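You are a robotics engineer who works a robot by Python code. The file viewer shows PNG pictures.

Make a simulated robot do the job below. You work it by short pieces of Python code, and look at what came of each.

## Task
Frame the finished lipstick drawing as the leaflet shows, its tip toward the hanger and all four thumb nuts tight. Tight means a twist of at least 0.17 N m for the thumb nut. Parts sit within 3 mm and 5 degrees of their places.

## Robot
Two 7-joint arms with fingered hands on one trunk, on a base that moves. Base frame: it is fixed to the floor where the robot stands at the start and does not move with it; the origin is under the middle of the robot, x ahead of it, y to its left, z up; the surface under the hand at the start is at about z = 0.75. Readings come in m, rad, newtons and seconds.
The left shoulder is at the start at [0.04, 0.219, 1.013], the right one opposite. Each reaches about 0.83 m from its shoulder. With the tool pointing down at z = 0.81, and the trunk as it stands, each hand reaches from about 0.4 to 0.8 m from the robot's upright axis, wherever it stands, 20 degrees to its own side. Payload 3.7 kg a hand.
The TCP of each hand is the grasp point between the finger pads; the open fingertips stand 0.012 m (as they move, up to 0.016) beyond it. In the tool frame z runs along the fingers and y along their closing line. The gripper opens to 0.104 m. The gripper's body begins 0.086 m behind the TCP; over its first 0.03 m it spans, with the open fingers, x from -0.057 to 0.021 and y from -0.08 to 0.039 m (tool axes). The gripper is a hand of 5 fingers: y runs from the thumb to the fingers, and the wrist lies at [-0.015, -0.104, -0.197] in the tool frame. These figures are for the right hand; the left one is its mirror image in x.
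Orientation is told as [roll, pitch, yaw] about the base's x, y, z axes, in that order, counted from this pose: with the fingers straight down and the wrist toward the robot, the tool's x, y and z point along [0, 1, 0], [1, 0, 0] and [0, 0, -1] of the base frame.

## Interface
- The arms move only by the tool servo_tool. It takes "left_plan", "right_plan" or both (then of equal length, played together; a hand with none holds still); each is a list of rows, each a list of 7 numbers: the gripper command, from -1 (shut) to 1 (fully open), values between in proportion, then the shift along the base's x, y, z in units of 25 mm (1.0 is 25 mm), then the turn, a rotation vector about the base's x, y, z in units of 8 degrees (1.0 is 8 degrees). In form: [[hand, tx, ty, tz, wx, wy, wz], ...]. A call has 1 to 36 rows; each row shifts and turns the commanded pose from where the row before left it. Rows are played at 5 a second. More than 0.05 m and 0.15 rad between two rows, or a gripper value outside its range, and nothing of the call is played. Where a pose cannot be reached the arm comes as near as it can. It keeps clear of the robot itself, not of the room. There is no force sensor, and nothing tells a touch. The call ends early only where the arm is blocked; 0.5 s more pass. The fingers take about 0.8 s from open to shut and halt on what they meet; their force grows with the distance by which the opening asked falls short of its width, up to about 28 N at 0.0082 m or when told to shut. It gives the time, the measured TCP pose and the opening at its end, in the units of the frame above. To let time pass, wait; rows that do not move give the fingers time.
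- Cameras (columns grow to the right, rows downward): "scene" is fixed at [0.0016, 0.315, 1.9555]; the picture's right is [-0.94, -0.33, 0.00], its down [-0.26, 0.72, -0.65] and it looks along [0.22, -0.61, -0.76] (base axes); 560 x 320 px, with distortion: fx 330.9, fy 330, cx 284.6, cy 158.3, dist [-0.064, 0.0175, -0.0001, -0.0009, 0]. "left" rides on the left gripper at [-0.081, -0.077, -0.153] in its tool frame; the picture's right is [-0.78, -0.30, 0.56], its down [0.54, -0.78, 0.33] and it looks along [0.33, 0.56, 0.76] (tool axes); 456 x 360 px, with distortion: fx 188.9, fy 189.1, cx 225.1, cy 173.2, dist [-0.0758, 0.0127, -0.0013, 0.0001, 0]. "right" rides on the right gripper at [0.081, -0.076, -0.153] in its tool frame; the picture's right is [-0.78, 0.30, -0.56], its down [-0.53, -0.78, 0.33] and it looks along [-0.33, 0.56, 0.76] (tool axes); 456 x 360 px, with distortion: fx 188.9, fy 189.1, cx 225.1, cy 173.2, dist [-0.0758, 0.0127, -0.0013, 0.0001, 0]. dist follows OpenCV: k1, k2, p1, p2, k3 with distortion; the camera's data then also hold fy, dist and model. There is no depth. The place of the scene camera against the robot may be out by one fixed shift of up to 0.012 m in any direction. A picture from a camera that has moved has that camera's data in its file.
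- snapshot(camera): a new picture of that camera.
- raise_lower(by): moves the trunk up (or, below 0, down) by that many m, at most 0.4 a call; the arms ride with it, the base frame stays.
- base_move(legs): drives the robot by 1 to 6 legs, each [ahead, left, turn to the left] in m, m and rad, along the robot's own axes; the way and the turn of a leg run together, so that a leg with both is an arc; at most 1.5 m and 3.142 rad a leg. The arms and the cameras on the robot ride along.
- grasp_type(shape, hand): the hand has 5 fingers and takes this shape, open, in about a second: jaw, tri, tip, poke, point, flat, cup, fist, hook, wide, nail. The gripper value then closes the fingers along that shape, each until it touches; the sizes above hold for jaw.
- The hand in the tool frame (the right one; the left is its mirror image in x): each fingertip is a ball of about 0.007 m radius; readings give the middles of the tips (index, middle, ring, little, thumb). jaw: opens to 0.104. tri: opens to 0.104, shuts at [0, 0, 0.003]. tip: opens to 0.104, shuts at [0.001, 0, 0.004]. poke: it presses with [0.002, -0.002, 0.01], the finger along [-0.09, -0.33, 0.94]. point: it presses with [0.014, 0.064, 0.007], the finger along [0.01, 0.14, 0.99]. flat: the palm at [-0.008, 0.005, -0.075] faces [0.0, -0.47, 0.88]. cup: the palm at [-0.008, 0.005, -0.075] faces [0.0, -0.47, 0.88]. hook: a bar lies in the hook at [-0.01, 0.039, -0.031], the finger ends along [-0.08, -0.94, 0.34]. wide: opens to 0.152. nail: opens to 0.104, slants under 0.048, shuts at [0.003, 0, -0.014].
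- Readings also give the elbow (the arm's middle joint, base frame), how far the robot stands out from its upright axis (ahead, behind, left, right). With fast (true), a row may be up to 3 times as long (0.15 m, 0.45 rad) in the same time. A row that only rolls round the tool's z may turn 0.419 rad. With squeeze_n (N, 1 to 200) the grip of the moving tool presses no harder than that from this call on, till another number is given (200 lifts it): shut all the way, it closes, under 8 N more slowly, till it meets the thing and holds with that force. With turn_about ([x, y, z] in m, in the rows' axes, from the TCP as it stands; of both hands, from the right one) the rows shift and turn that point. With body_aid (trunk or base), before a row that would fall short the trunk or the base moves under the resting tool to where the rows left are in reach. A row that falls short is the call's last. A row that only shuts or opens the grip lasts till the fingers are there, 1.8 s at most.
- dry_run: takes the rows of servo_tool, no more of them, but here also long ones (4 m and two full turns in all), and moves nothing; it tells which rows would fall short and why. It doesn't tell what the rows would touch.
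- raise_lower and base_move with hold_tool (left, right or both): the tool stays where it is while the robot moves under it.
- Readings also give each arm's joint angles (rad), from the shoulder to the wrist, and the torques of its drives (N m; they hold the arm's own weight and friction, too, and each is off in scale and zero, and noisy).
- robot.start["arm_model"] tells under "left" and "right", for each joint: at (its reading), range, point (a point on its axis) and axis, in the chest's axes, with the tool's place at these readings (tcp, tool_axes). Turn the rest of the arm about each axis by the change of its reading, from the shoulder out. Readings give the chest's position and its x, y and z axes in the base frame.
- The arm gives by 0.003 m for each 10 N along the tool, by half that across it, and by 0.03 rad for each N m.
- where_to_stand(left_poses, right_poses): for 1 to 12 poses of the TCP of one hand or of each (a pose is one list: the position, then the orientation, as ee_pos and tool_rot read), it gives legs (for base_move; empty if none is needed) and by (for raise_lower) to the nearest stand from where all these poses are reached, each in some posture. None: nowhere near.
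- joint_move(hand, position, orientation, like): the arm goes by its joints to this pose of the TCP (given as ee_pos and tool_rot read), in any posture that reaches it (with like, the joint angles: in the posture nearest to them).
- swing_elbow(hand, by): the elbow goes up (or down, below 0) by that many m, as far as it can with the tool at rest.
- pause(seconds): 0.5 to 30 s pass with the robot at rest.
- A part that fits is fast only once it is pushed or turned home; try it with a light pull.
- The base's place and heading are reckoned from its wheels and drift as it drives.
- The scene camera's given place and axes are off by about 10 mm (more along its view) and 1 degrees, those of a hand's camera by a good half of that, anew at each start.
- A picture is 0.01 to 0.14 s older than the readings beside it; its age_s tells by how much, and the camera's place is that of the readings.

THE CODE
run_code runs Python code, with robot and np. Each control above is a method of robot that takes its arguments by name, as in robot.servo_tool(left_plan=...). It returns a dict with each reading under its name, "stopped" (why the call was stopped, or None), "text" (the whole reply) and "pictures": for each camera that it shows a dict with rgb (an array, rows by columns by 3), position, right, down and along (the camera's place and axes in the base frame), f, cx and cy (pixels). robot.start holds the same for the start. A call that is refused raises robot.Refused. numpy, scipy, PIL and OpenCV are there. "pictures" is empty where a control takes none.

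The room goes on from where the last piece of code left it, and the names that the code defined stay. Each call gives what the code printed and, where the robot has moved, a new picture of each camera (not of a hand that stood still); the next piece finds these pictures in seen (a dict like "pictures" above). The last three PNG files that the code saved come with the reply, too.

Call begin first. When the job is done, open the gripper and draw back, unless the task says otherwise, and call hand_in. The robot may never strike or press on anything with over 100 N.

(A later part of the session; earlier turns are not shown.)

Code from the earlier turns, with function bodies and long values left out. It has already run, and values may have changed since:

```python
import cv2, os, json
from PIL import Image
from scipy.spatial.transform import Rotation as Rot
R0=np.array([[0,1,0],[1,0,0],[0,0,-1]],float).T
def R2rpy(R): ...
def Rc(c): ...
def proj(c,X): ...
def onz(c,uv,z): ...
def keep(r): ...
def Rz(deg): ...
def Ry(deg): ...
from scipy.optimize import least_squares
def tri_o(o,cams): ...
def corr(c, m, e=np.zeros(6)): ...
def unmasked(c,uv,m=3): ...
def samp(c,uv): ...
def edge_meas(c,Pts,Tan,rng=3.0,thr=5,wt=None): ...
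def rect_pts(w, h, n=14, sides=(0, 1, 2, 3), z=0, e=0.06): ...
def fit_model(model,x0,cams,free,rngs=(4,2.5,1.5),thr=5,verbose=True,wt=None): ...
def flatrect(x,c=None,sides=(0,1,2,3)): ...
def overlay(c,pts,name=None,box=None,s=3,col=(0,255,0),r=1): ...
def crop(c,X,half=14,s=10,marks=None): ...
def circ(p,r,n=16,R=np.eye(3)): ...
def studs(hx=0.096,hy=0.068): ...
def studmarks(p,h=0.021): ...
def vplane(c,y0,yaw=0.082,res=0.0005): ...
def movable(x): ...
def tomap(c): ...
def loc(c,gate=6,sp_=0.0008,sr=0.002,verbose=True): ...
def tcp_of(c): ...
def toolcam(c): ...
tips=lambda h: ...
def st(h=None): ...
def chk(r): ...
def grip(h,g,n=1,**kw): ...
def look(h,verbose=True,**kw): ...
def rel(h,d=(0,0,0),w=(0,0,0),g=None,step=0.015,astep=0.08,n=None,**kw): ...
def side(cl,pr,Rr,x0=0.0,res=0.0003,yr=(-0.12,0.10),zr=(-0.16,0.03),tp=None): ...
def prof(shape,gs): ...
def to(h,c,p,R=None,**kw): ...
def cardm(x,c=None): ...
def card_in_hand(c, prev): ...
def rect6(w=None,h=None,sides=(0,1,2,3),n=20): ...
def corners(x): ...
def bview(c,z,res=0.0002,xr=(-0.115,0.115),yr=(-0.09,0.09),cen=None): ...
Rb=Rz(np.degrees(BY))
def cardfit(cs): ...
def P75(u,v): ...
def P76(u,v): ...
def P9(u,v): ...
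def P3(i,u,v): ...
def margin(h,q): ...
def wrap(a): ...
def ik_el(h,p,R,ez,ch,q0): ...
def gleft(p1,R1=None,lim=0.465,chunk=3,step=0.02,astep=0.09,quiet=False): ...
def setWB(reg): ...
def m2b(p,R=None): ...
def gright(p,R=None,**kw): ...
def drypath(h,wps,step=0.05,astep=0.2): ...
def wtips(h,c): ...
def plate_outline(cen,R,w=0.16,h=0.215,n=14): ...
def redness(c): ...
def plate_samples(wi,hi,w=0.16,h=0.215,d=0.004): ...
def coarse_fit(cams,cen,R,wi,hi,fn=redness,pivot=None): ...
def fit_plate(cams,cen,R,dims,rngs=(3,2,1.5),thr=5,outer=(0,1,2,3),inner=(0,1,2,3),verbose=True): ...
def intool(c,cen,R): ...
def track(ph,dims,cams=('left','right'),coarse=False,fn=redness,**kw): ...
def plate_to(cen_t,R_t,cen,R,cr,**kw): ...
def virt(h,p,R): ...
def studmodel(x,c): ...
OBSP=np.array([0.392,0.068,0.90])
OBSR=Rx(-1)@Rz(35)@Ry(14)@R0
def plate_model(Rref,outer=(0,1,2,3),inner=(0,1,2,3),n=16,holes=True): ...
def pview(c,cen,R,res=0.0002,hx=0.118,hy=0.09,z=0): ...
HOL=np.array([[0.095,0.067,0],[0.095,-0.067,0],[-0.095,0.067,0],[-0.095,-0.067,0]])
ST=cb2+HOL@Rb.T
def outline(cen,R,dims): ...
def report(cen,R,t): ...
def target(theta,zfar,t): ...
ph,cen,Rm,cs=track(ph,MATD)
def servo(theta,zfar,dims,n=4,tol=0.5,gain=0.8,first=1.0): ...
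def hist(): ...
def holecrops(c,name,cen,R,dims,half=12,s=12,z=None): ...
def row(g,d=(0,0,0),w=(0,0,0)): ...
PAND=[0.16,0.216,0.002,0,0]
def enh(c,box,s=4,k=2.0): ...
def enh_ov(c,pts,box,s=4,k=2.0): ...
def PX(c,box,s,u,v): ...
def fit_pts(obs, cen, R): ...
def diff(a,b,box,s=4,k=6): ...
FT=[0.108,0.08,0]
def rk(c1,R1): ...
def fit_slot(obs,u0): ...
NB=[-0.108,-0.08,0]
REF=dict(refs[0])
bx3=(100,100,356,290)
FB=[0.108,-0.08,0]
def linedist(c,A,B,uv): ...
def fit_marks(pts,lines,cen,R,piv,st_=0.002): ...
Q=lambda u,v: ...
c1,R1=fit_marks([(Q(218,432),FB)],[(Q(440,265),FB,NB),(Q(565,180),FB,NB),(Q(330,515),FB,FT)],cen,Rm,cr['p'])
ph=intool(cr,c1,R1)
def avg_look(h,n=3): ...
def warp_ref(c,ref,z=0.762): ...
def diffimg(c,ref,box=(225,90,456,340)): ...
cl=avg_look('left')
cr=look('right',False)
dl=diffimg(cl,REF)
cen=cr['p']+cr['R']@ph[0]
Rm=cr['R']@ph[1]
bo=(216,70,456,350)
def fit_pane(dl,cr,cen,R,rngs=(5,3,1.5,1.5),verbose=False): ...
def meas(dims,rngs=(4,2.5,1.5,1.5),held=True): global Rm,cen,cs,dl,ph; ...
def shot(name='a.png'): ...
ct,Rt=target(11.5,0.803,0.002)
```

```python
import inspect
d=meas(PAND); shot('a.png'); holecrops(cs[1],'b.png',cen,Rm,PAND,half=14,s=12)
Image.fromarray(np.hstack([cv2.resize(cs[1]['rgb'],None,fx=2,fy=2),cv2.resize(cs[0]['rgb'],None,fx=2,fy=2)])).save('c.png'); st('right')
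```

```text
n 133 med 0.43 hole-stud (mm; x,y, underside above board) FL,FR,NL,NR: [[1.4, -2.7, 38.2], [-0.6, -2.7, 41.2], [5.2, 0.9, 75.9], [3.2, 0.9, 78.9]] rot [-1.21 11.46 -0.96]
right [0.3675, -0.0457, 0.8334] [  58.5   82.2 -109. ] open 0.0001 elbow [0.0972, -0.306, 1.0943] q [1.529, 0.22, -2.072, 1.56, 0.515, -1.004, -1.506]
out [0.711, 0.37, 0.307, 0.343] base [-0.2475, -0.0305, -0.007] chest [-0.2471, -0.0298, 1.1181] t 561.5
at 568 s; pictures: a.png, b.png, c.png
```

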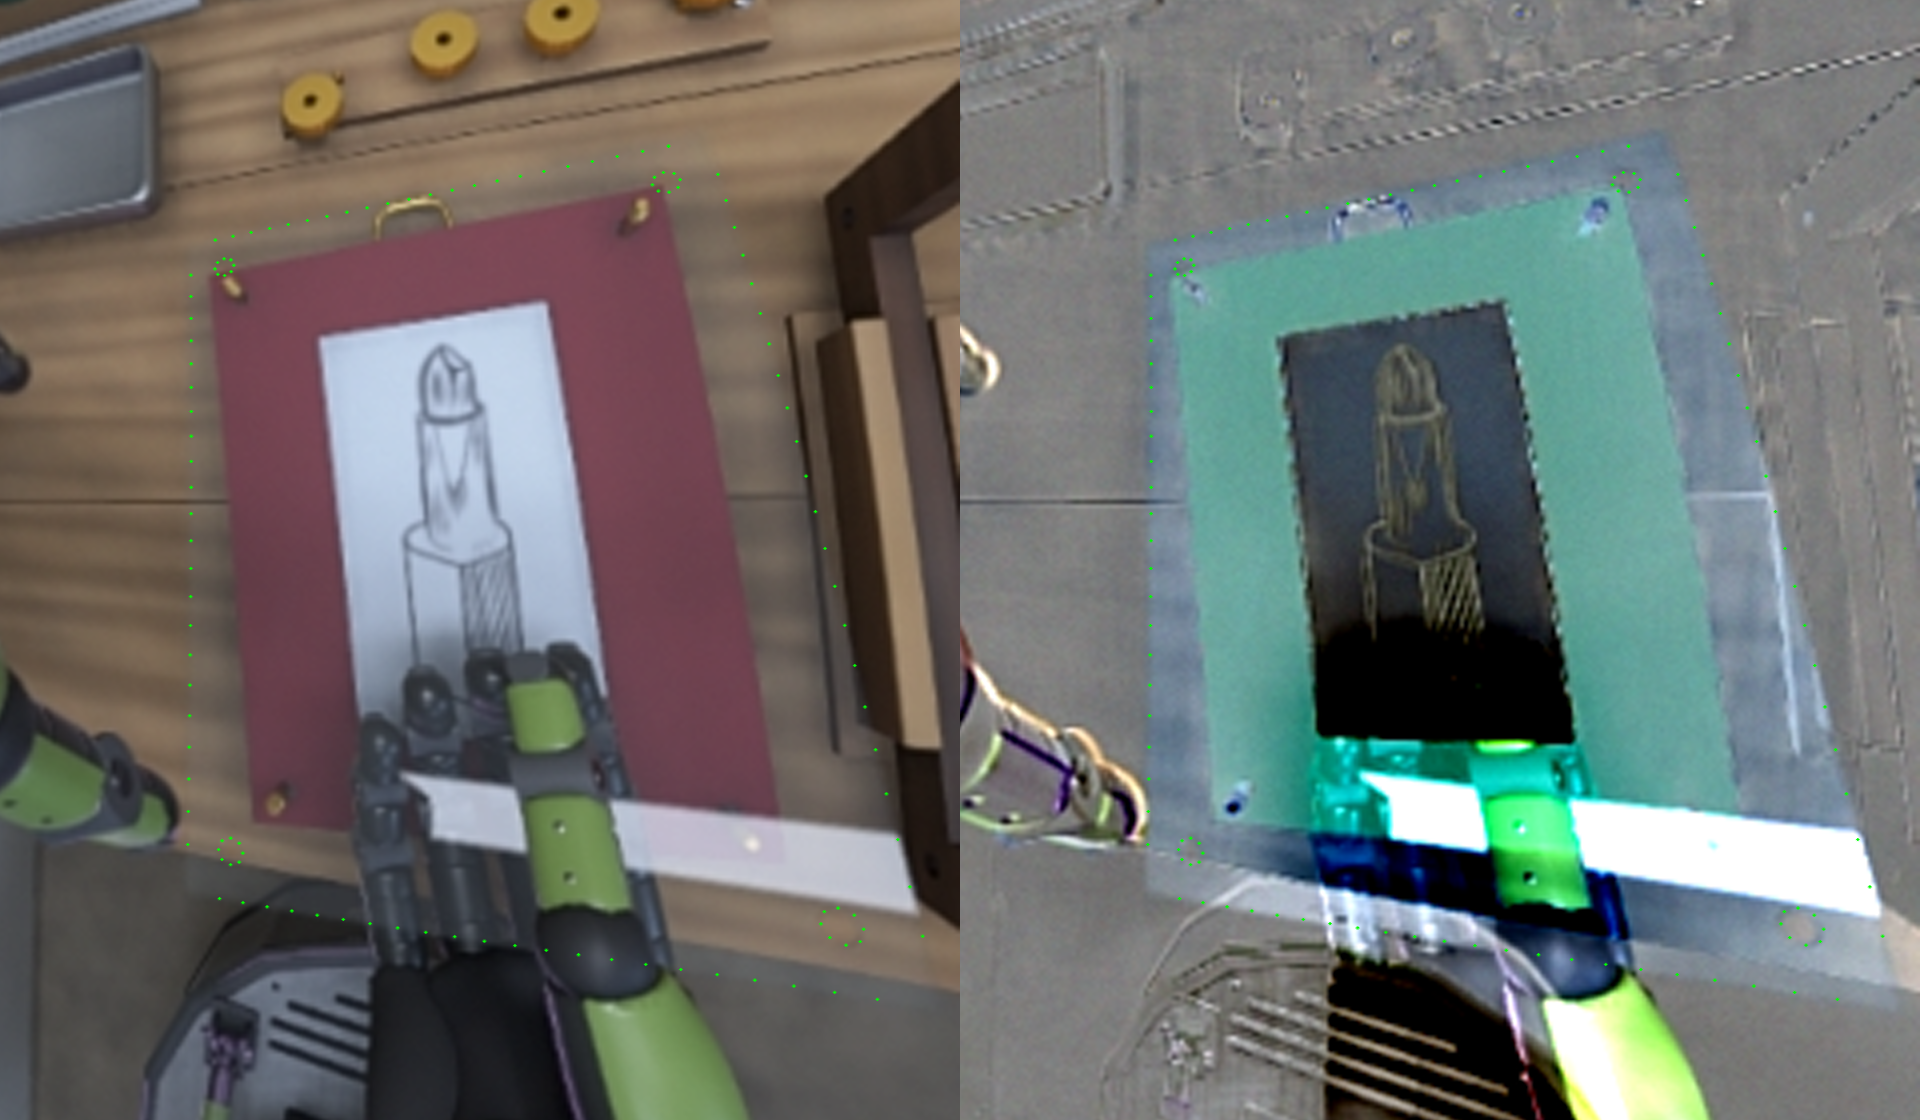

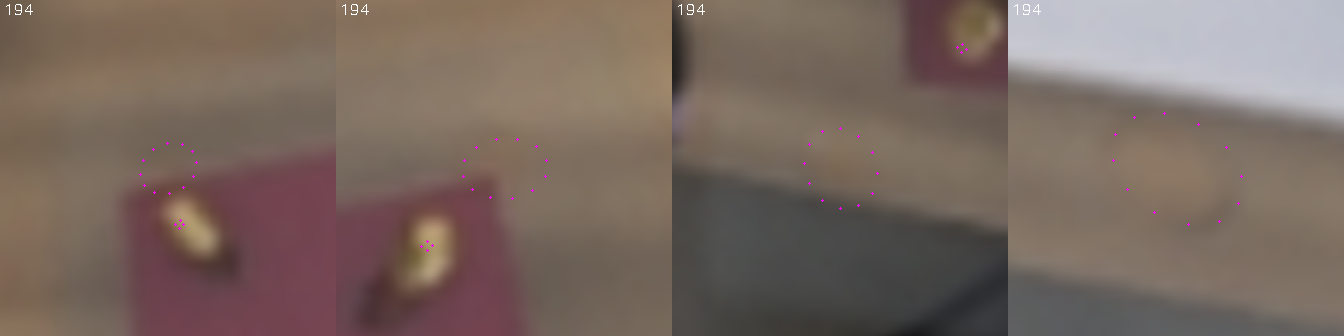

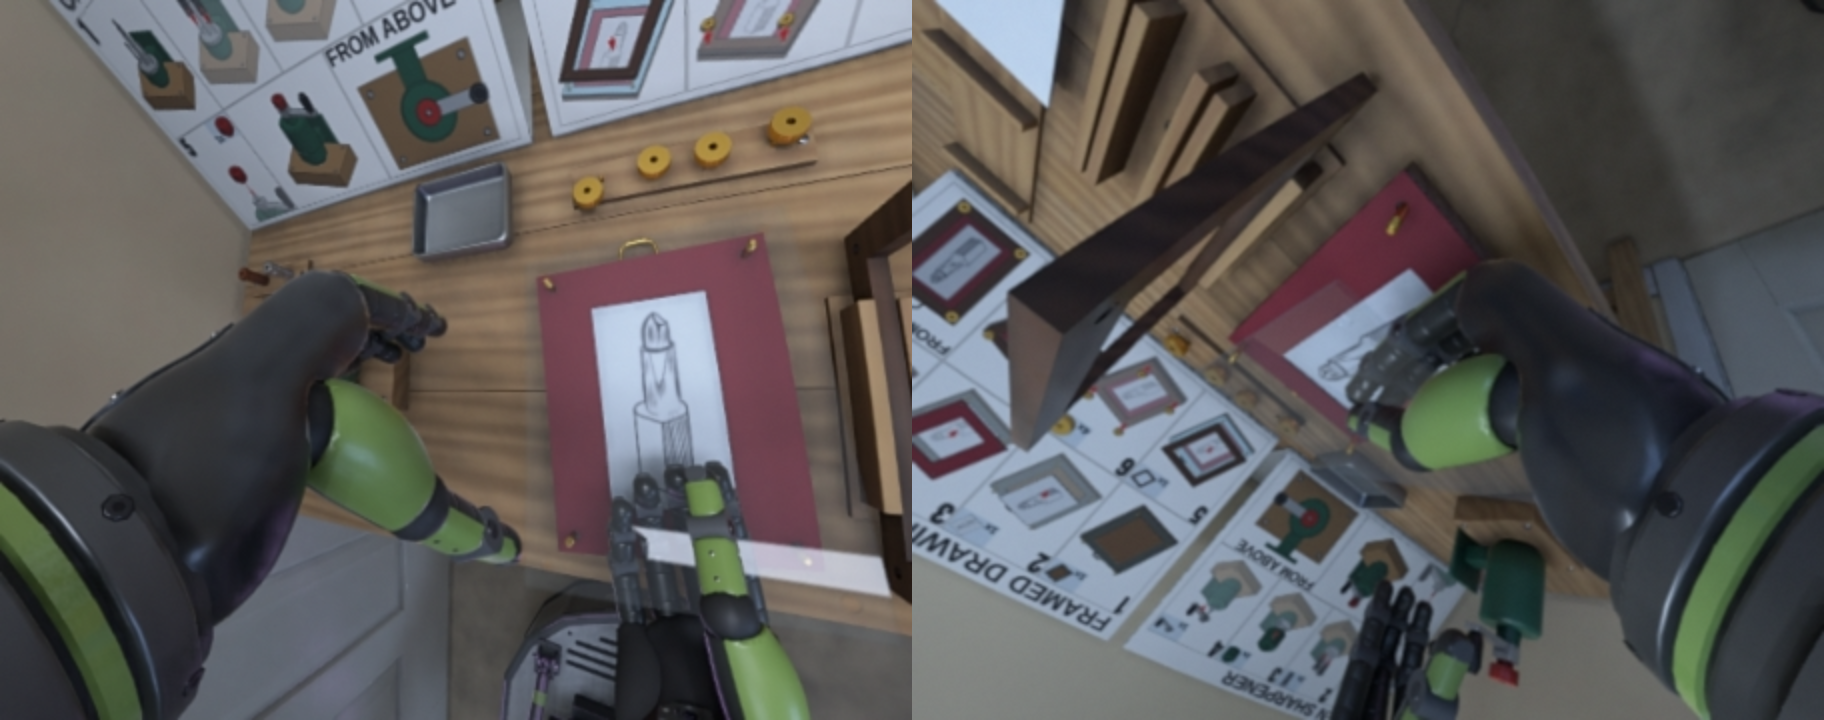

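```python
print(bo)
def big(c,box,s,pts=None,gain=1):
    x0,y0,x1,y1=box
    a=c['rgb'][y0:y1,x0:x1].astype(np.float32); a=np.clip(128+(a-128)*gain,0,255).astype(np.uint8)
    im=cv2.resize(a,None,fx=s,fy=s,interpolation=cv2.INTER_CUBIC)
    if pts is not None:
        for q in proj(c,pts):
            cv2.circle(im,(int(round((q[0]-x0+0.5)*s-0.5)),int(round((q[1]-y0+0.5)*s-0.5))),1,(255,0,0),-1)
    return im
o=outline(cen,Rm,PAND)
Image.fromarray(big(dl,(255,90,420,170),11,o,2)).save('a.png')
Image.fromarray(big(dl,(255,240,456,335),9,o,2)).save('b.png')
Image.fromarray(big(dl,(255,90,456,335),5,None,2)).save('c.png')
```

```text
(216, 70, 456, 350)
at 568 s; pictures: a.png, b.png, c.png
```

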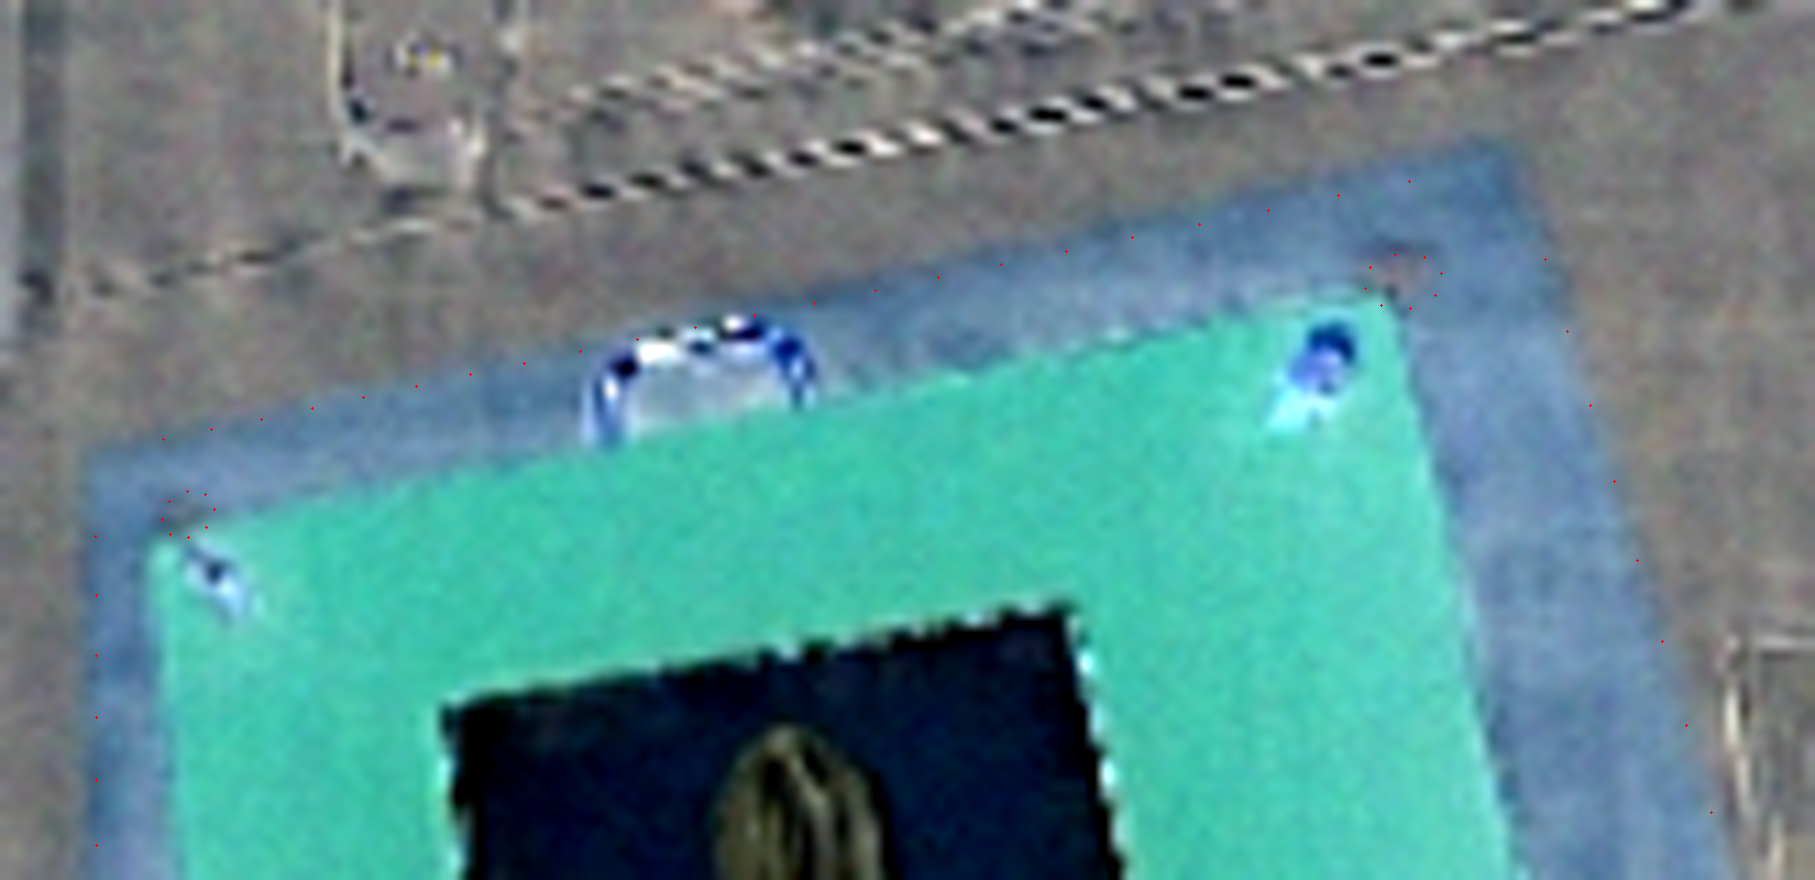

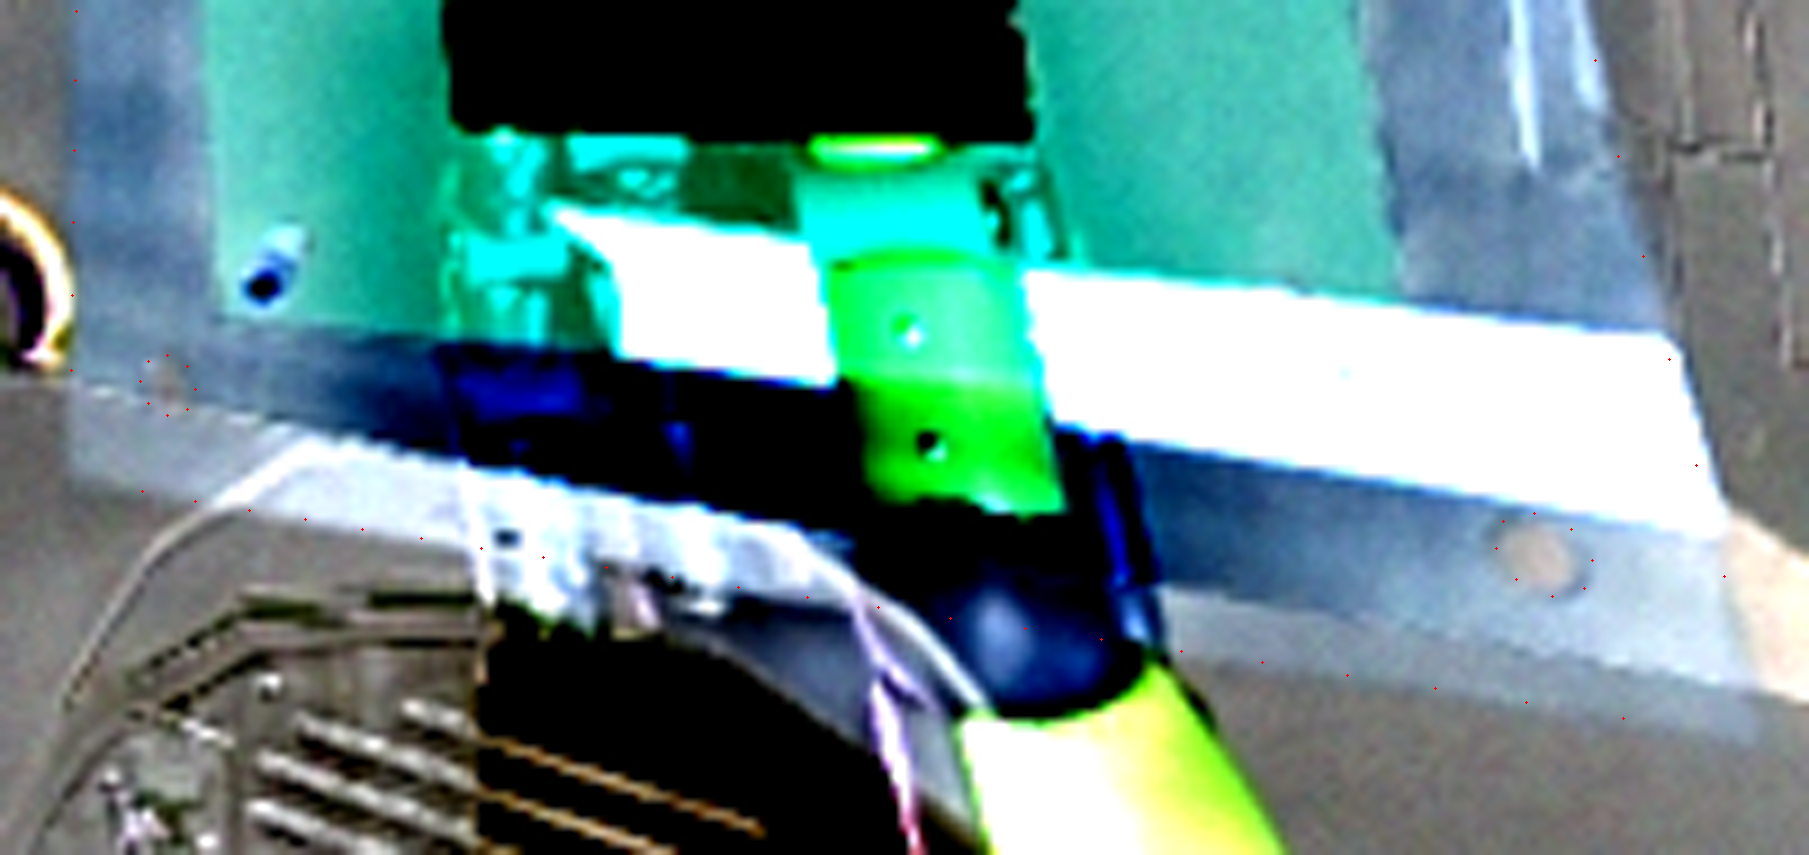

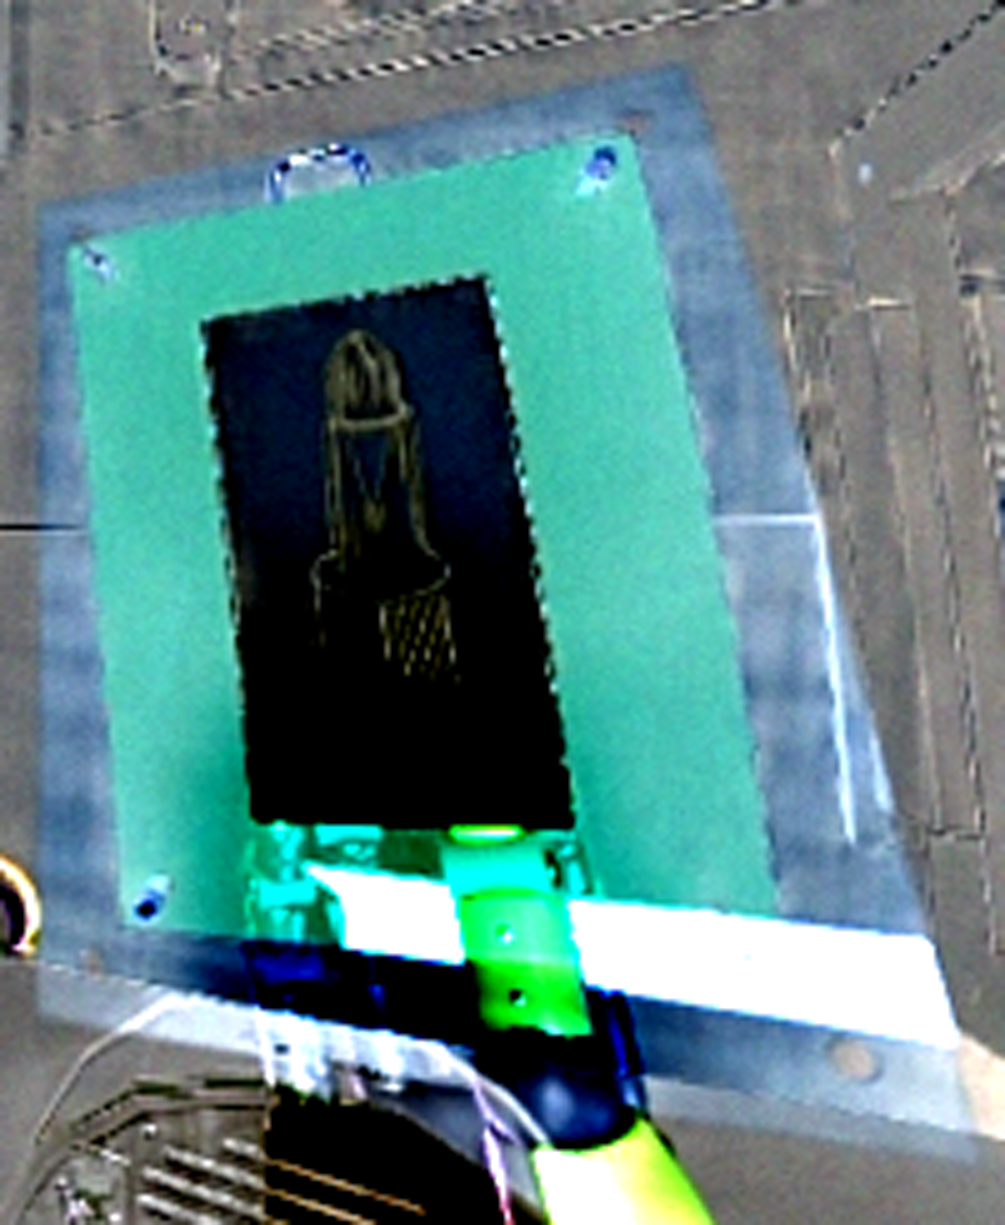

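```python
pa=lambda x,y:((x+.5)/11-.5+255,(y+.5)/11-.5+90); pb_=lambda x,y:((x+.5)/9-.5+255,(y+.5)/9-.5+240)
obs=np.array([pa(83,455),pa(1510,137),pb_(68,474),pb_(1768,742),pa(178,515),pa(1405,268),pb_(170,385),pb_(1538,557)])
def fitobs(obs,L=0.108,Wd=0.08,pin=True):
    P=np.array([[L,Wd,0],[L,-Wd,0],[-L,Wd,0],[-L,-Wd,0]]); P=np.vstack([P,HOL])
    cr=cs[0]
    def f(y):
        Rr=Rot.from_rotvec(y[3:]).as_matrix()@Rm
        return (proj(dl,P@Rr.T+y[:3])-obs).ravel()
    s=least_squares(f,np.r_[cen,0,0,0],x_scale=0.001); Rr=Rot.from_rotvec(s.x[3:]).as_matrix()@Rm
    print(np.round(s.fun.reshape(-1,2),1).tolist(),'pin mm',(Rr.T@(cr['p']+cr['R']@[0,0,0.003]-s.x[:3]))*1000); report(s.x[:3],Rr,0.002)
    return s.x[:3],Rr
c2,R2=fitobs(obs)
_=fitobs(obs,0.109,0.081)
ch=lambda a:np.log((a[...,2]+5)/(a[...,0]+5))
f=ch(cs[1]['fl'])-ch(dl['W']); e=dict(dl); e['rgb']=np.repeat(np.clip(128+f*600,0,255).astype(np.uint8)[...,None],3,2)
Image.fromarray(big(e,(255,90,456,335),5,outline(c2,R2,PAND),1)).save('c.png')
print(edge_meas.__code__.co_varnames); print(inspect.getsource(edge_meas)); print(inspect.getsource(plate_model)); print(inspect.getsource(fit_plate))
```

```text
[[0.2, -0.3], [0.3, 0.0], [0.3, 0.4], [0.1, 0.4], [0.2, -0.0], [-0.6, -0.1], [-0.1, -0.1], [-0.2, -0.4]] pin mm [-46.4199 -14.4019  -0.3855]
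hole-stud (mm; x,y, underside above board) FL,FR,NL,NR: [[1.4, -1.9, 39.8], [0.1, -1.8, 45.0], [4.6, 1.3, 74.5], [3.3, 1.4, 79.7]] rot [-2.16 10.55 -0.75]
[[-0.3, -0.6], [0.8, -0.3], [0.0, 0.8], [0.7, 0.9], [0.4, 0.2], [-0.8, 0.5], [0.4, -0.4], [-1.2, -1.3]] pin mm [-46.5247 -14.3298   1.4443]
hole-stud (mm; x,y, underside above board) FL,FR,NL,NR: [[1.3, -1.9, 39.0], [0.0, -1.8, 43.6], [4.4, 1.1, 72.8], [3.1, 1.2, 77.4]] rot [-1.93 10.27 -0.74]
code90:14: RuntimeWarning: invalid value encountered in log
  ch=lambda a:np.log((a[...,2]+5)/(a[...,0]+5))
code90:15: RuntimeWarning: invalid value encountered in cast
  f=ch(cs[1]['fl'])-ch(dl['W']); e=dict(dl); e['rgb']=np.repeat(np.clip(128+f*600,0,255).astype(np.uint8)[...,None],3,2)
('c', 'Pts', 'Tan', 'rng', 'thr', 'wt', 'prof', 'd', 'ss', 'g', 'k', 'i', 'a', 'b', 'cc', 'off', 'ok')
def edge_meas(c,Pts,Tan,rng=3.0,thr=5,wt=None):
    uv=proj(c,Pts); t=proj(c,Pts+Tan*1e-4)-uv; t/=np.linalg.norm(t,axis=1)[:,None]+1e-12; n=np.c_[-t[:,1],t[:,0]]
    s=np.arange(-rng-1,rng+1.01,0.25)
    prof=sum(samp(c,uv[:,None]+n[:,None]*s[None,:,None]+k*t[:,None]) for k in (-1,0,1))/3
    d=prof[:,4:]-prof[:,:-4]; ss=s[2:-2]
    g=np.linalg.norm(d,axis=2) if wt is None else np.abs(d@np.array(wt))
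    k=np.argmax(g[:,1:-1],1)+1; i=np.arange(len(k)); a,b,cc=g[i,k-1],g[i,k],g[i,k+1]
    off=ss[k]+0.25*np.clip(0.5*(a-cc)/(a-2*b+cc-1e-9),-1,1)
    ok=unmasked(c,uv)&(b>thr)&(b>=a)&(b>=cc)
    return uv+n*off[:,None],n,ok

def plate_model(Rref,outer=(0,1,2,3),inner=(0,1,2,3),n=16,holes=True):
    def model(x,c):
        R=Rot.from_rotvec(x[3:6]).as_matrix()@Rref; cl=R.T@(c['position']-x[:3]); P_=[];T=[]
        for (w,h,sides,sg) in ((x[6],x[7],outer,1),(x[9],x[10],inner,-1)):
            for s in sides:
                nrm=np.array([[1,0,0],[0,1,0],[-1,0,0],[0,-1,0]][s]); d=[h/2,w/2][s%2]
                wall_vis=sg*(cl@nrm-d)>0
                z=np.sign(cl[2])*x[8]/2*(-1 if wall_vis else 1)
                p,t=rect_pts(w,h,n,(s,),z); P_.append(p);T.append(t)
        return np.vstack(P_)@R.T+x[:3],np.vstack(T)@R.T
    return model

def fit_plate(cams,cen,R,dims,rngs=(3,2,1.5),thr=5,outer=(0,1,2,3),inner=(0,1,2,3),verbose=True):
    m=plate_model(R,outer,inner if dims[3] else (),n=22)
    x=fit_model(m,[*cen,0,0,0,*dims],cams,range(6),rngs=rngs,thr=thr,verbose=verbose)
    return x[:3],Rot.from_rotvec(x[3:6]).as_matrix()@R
at 568 s; pictures: c.png
```

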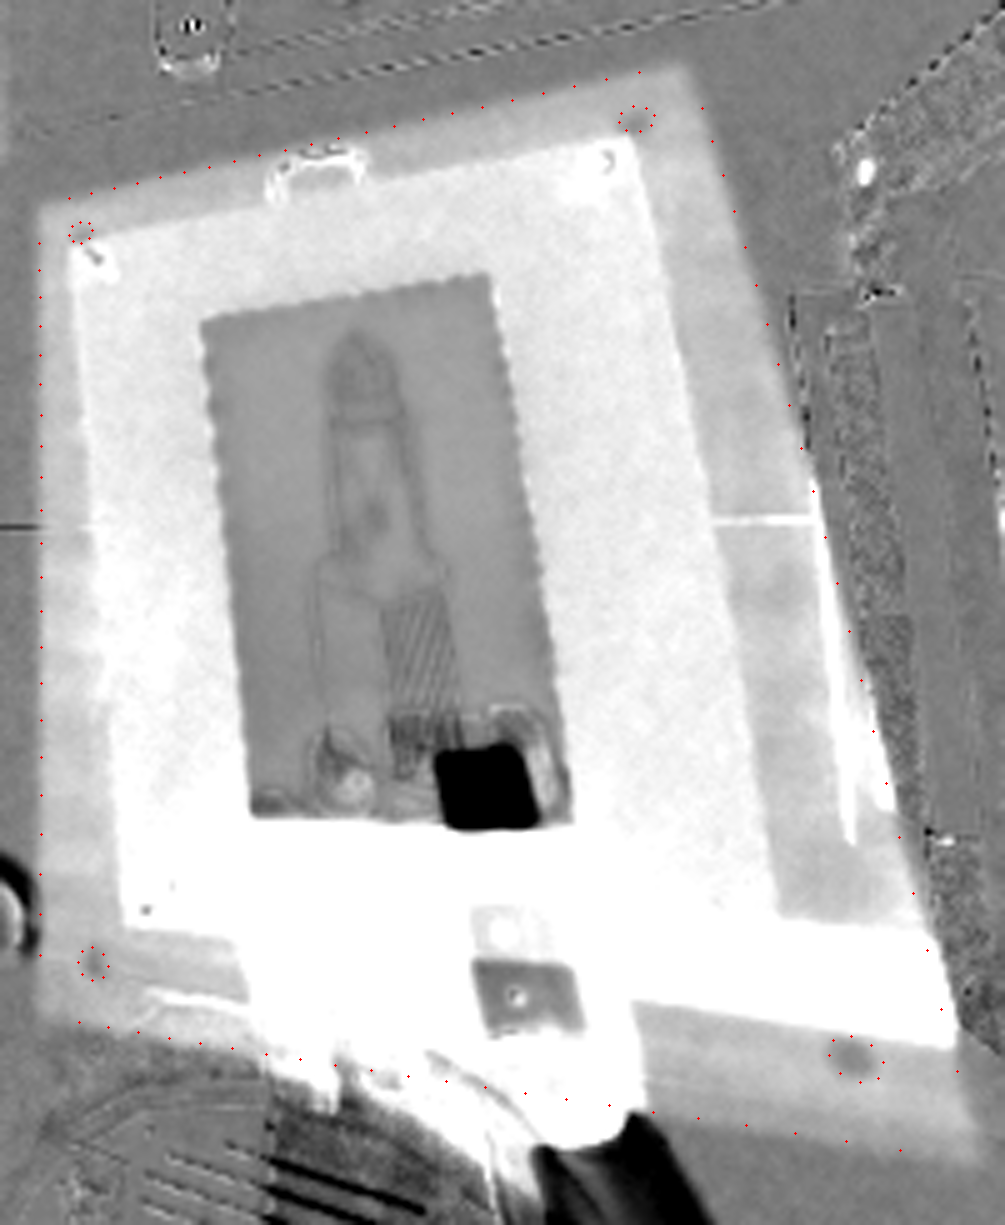

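```python
def panefeat(c,dl):
    ch=lambda a:np.log((np.maximum(a[...,2],0)+8)/(np.maximum(a[...,0],0)+8))
    f=np.clip(ch(c['fl'])-ch(dl['W']),-0.1,0.22)
    e=dict(dl); e['fl']=np.repeat((110+f*600)[...,None],3,2).astype(np.float32); e['rgb']=np.clip(e['fl'],0,255).astype(np.uint8); return e
def sedge(c,Pts,Tan,ctr,rng,thr):
    uv=proj(c,Pts); t=proj(c,Pts+Tan*1e-4)-uv; t/=np.linalg.norm(t,axis=1)[:,None]+1e-12; n=np.c_[-t[:,1],t[:,0]]
    n*=np.sign(((proj(c,ctr[None])-uv)*n).sum(1))[:,None]
    s=np.arange(-rng-1,rng+1.01,0.25)
    prof=sum(samp(c,uv[:,None]+n[:,None]*s[None,:,None]+k*t[:,None]) for k in (-2,-1,0,1,2))[...,0]/5
    g=prof[:,6:]-prof[:,:-6]; ss=s[3:-3]
    k=np.argmax(g[:,1:-1],1)+1; i=np.arange(len(k)); a,b,cc=g[i,k-1],g[i,k],g[i,k+1]
    off=ss[k]+0.25*np.clip(0.5*(a-cc)/(a-2*b+cc-1e-9),-1,1)
    return uv+n*off[:,None],n,(b>thr)&(b>=a)&(b>=cc)&unmasked(c,uv)
def fit_pane2(e,cr,cen,R,rngs=(4,2.5,2,2)):
    m=plate_model(R,(0,1,2,3),(),n=40); x=np.array([*cen,0,0,0,*PAND])
    for rng in rngs:
        me=sedge(e,*m(x,e),x[:3],rng,14)
        def f(y):
            xx=x.copy();xx[:6]=y; Rr=Rot.from_rotvec(y[3:]).as_matrix()@R
            pin=0 if cr is None else ((Rr.T@(cr['p']+cr['R']@[0,0,0.003]-y[:3]))[2]+0.0005)/0.0015*0.3
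            return np.r_[((proj(e,m(xx,e)[0])-me[0])*me[1]).sum(1)[me[2]],pin,pin]
        s=least_squares(f,x[:6],loss='cauchy',f_scale=0.35 if rng<2.2 else 1.0,x_scale=0.001); x[:6]=s.x
    print('  n',len(s.fun),'med %.2f'%np.median(np.abs(s.fun)),end=' ')
    return x[:3],Rot.from_rotvec(x[3:6]).as_matrix()@R
def meas(dims,rngs=(4,2.5,2,2),held=True):
    global ph,cen,Rm,cs,dl,pf
    cr=look('right',False); cl=avg_look('left',2); cs=[cr,cl]; dl=diffimg(cl,REF); pf=panefeat(cl,dl)
    if held: cen=cr['p']+cr['R']@ph[0]; Rm=cr['R']@ph[1]
    cen,Rm=fit_pane2(pf,cr if held else None,cen,Rm,rngs); ph=(cr['R'].T@(cen-cr['p']),cr['R'].T@Rm)
    report(cen,Rm,dims[2])
    return ((HOL-[0,0,dims[2]/2])@Rm.T+cen-ST)@Rb*1000
def shot(name='a.png',box=(250,90,456,335),s=4):
    Image.fromarray(np.hstack([big(cs[1],box,s,None,1.2),big(pf,box,s,outline(cen,Rm,PAND))])).save(name)
ph=(cs[0]['R'].T@(c2-cs[0]['p']),cs[0]['R'].T@R2)
for i in range(2): d=meas(PAND)
shot()
```

```text
n 142 med 0.21 hole-stud (mm; x,y, underside above board) FL,FR,NL,NR: [[0.7, -1.2, 38.6], [0.3, -1.2, 43.0], [4.7, 0.6, 77.0], [4.3, 0.7, 81.4]] rot [-1.86 11.67 -0.37]
  n 144 med 0.24 hole-stud (mm; x,y, underside above board) FL,FR,NL,NR: [[1.6, -2.6, 39.6], [-0.1, -2.5, 43.7], [5.3, 0.9, 77.0], [3.7, 0.9, 81.1]] rot [-1.65 11.38 -0.89]
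at 575 s; pictures: a.png
```

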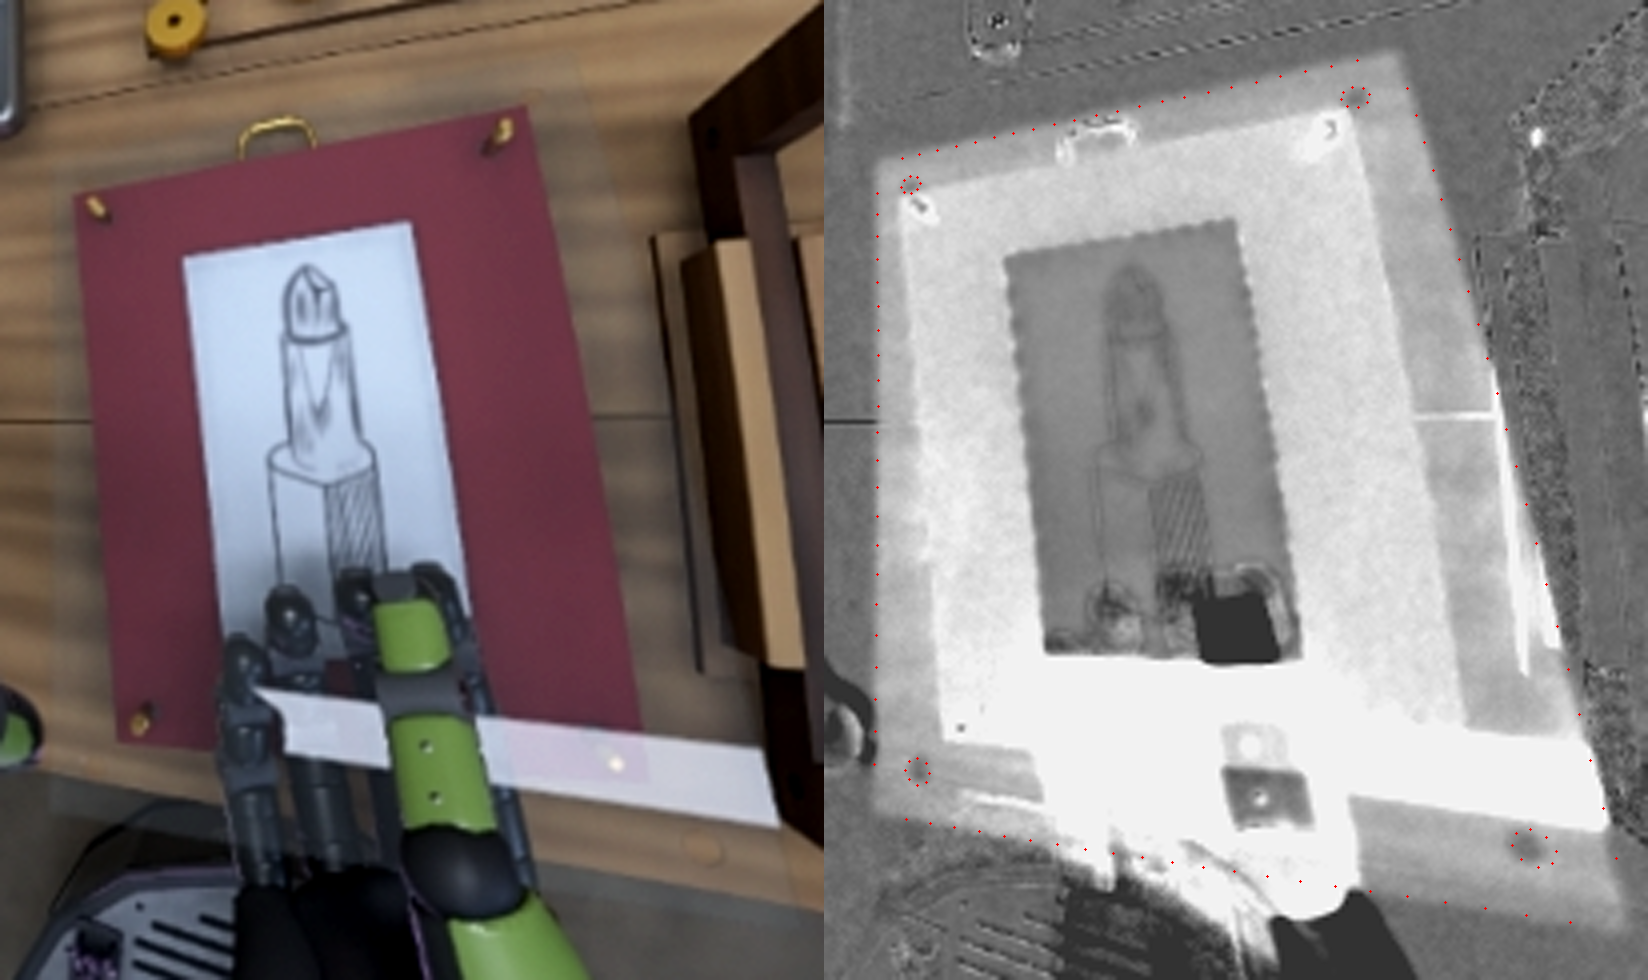

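```python
d=servo(11.5,0.7955,PAND,n=2,tol=0.5,first=0.8)
for i in range(3): d=meas(PAND)
shot(); print(cs[0]['p'], np.round(np.degrees(R2rpy(cs[0]['R'])),1))
```

```text
n 150 med 0.22 hole-stud (mm; x,y, underside above board) FL,FR,NL,NR: [[-0.7, 0.5, 33.3], [-0.7, 0.5, 31.9], [3.0, -0.1, 71.0], [3.1, -0.0, 69.6]] rot [ 0.6  11.44  0.1 ]
  n 149 med 0.22 hole-stud (mm; x,y, underside above board) FL,FR,NL,NR: [[-1.1, 2.7, 33.5], [0.9, 2.8, 30.9], [2.7, -0.7, 71.1], [4.7, -0.7, 68.5]] rot [ 1.02 11.43  0.94]
  n 148 med 0.21 hole-stud (mm; x,y, underside above board) FL,FR,NL,NR: [[-2.3, 5.6, 35.7], [1.3, 5.8, 29.5], [1.5, -1.1, 73.0], [5.1, -0.9, 66.8]] rot [ 2.5  11.35  1.79]
  n 148 med 0.23 hole-stud (mm; x,y, underside above board) FL,FR,NL,NR: [[-0.4, 2.7, 34.0], [0.3, 2.8, 29.9], [3.4, 0.5, 72.2], [4.2, 0.6, 68.1]] rot [ 1.72 11.59  0.51]
  n 148 med 0.23 hole-stud (mm; x,y, underside above board) FL,FR,NL,NR: [[-0.8, 2.8, 34.2], [0.2, 2.9, 30.4], [2.9, 0.4, 71.3], [3.9, 0.5, 67.6]] rot [ 1.56 11.29  0.56]
[ 0.3668 -0.0444  0.8242] [  54.7   82.8 -112.1]
at 593 s; pictures: scene, right, a.png
```

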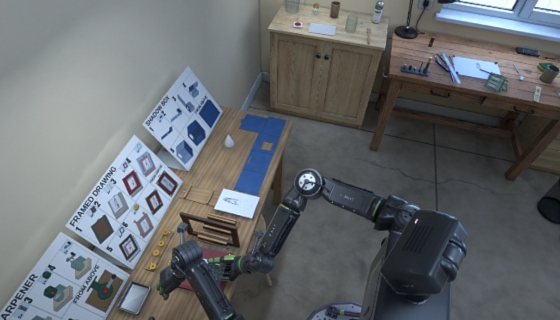

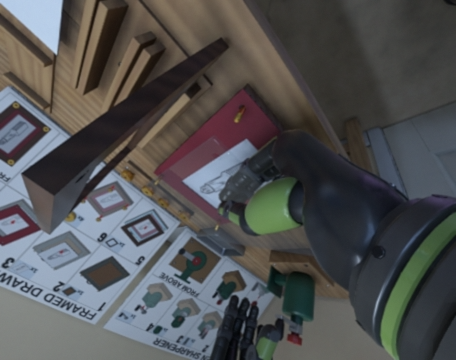

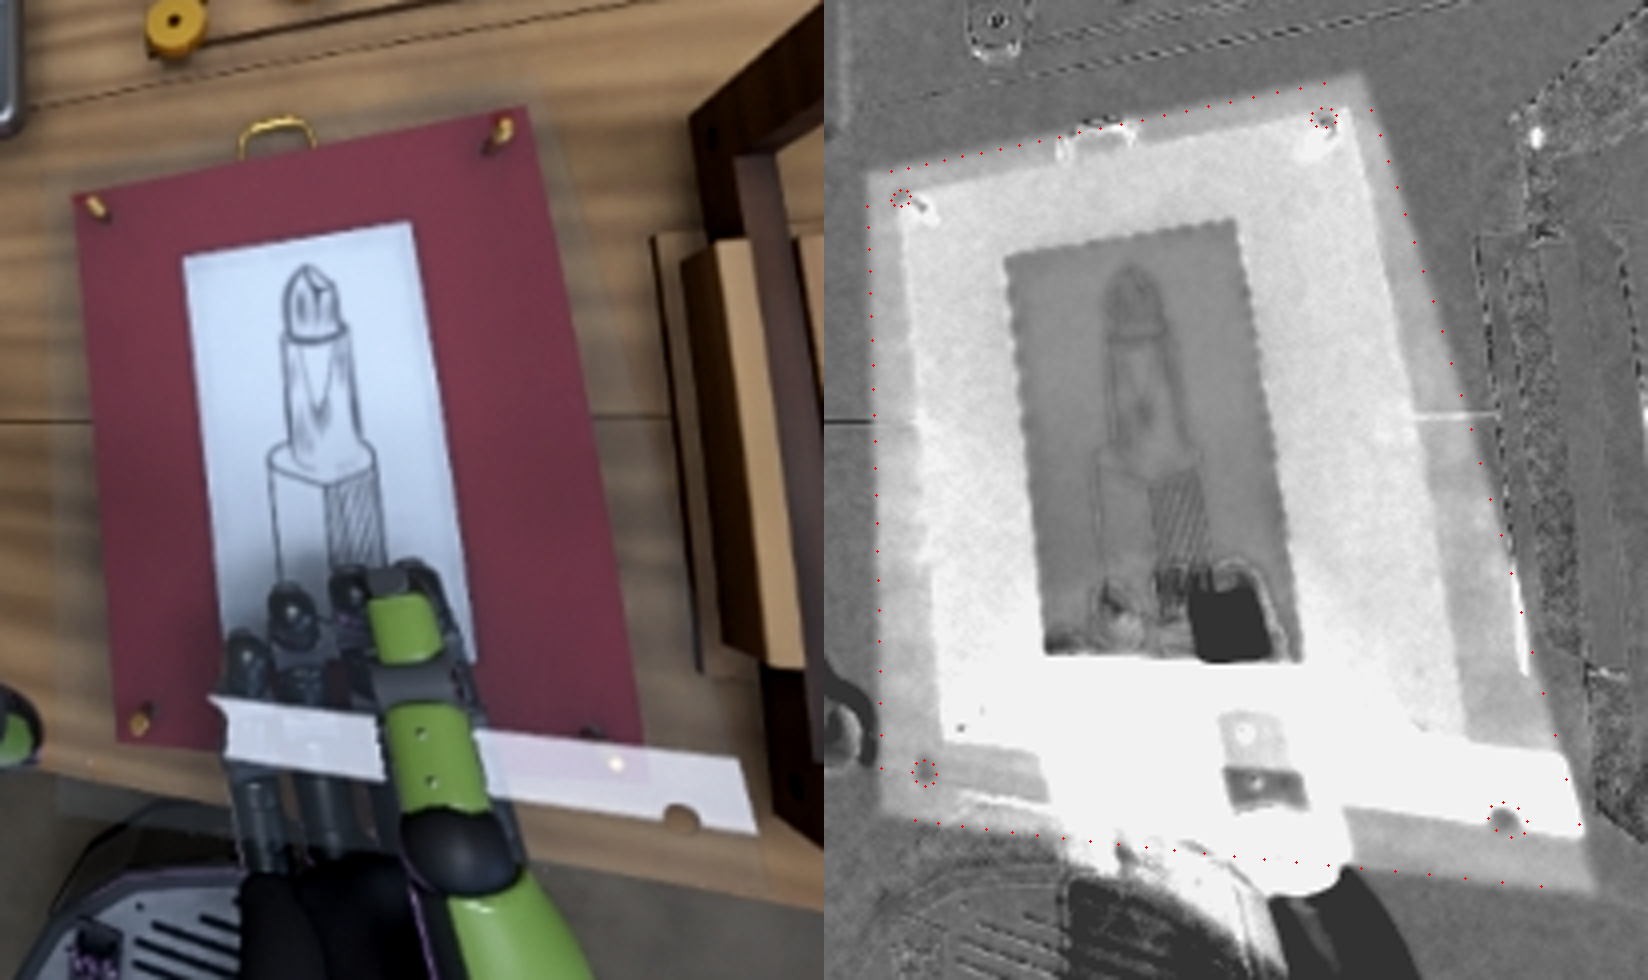

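```python
for i in range(8):
    r=keep(robot.pause(seconds=0.5))
    print(r['time_s'],r['right_opening'],np.round(np.array(tips('right'))*1000,1).tolist())
print(r['text'][:1500])
```

```text
595.1 0.0001 [[4.0, 5.9, 3.9], [-11.0, 4.8, 2.7], [-28.5, 2.1, 0.4], [-42.0, 3.5, -12.1], [-0.3, -5.9, 2.0]]
595.8 0.0001 [[4.0, 5.9, 3.9], [-11.0, 4.8, 2.7], [-28.5, 2.1, 0.4], [-42.0, 3.5, -12.1], [-0.3, -5.9, 2.0]]
596.5 0.0001 [[4.0, 5.9, 3.9], [-11.0, 4.8, 2.7], [-28.5, 2.1, 0.4], [-42.0, 3.5, -12.1], [-0.3, -5.9, 2.0]]
597.1 0.0001 [[4.0, 5.9, 3.9], [-11.0, 4.8, 2.7], [-28.5, 2.1, 0.4], [-42.0, 3.5, -12.1], [-0.3, -5.9, 2.0]]
597.8 0.0001 [[6.3, 4.5, 4.3], [-11.0, 4.8, 2.7], [-28.0, 3.5, -0.3], [-42.0, 3.5, -12.1], [-0.3, -5.9, 2.0]]
598.5 0.0001 [[5.1, 5.6, 4.8], [-11.0, 4.8, 2.7], [-27.7, 2.8, 0.6], [-42.0, 3.5, -12.1], [-0.3, -5.9, 2.0]]
599.1 0.0001 [[6.7, 5.5, 3.8], [-11.0, 4.8, 2.7], [-27.7, 2.8, 0.6], [-42.0, 3.5, -12.1], [-0.3, -5.9, 2.0]]
599.8 0.0001 [[6.7, 5.5, 3.8], [-11.0, 4.8, 2.7], [-27.7, 2.8, 0.6], [-42.0, 3.5, -12.1], [-0.3, -5.9, 2.0]]
time_s: 599.8
left_ee_pos: [0.3911, 0.0678, 0.901]
left_tool_rot: [-0.01, 0.25, 0.6]
left_opening: 0.0972
left_shape: jaw
left_fingertips: [[-0.0054, 0.0581, 0.0028], [0.0104, 0.0595, 0.0041], [0.0272, 0.06, 0.0003], [0.0435, 0.0566, -0.018], [0.0003, -0.0597, 0.0012]]
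left_joint angles: [1.255, 0.075, -0.785, 0.934, 0.45, -1.745, 1.101]
left_joint torques: [18.04, -0.22, 3.4, 2.67, -0.46, 0.36, -0.05]
left_elbow: [0.0946, 0.1944, 1.034]
right_ee_pos: [0.3668, -0.0442, 0.825]
right_tool_rot: [0.939, 1.448, -1.976]
right_opening: 0.0001
right_shape: jaw
right_fingertips: [[0.0067, 0.0055, 0.0038], [-0.011, 0.0048, 0.0027], [-0.0277, 0.0028, 0.0006], [-0.042, 0.0035, -0.0121], [-0.0003, -0.0059, 0.002]]
right_joint angles: [1.51, 0.227, -2.073, 1.55, 0.492, -0.976, -1.496]
right_joint torques: [16.79, -0.25, 5.51, -0.97, -0.95, -0.2, -0.03]
right_elbow: [0.0986, -0.305, 1.0883]
trunk travel left (down, up): [-0.354, 0.117]
robot x, y, heading: [-0.2475, -0.0305, -0.007]
stands out: [0.711, 0.37, 0.307, 0.345]
chest position: [-0.2471, -0.0298, 1.1181]
chest axes: [[1.0, -0.0073, -0.0034], [0.0073, 1.0, 0.0], [0.0034, 0.0, 1.0]]
at 600 s; pictures: scene
```

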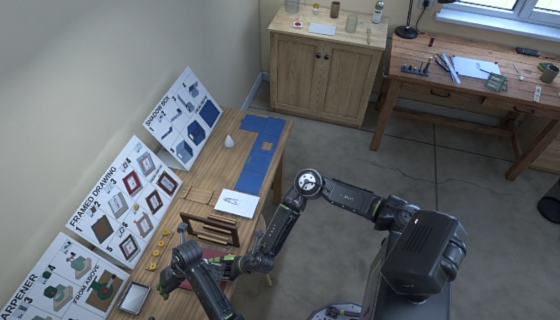

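```python
d=meas(PAND)
d=servo(11.5,0.7925,PAND,n=1,tol=0.5,first=0.8)
d=meas(PAND); d=meas(PAND)
shot()
```

```text
n 147 med 0.25 hole-stud (mm; x,y, underside above board) FL,FR,NL,NR: [[1.0, 1.1, 37.0], [1.0, 1.1, 34.9], [3.7, 0.5, 69.2], [3.8, 0.5, 67.1]] rot [0.89 9.77 0.1 ]
  n 148 med 0.22 hole-stud (mm; x,y, underside above board) FL,FR,NL,NR: [[-1.0, 1.0, 29.9], [-0.4, 1.0, 28.5], [2.6, -0.2, 66.9], [3.2, -0.2, 65.5]] rot [ 0.58 11.21  0.3 ]
  n 148 med 0.22 hole-stud (mm; x,y, underside above board) FL,FR,NL,NR: [[-1.7, 1.5, 29.3], [-0.1, 1.5, 28.6], [2.0, -0.9, 66.8], [3.7, -0.9, 66.1]] rot [ 0.23 11.38  0.72]
  n 150 med 0.22 hole-stud (mm; x,y, underside above board) FL,FR,NL,NR: [[-1.6, 1.4, 29.1], [0.1, 1.4, 29.2], [2.0, -0.9, 65.7], [3.6, -0.9, 65.8]] rot [-0.1  11.11  0.7 ]
at 613 s; pictures: scene, right, a.png
```

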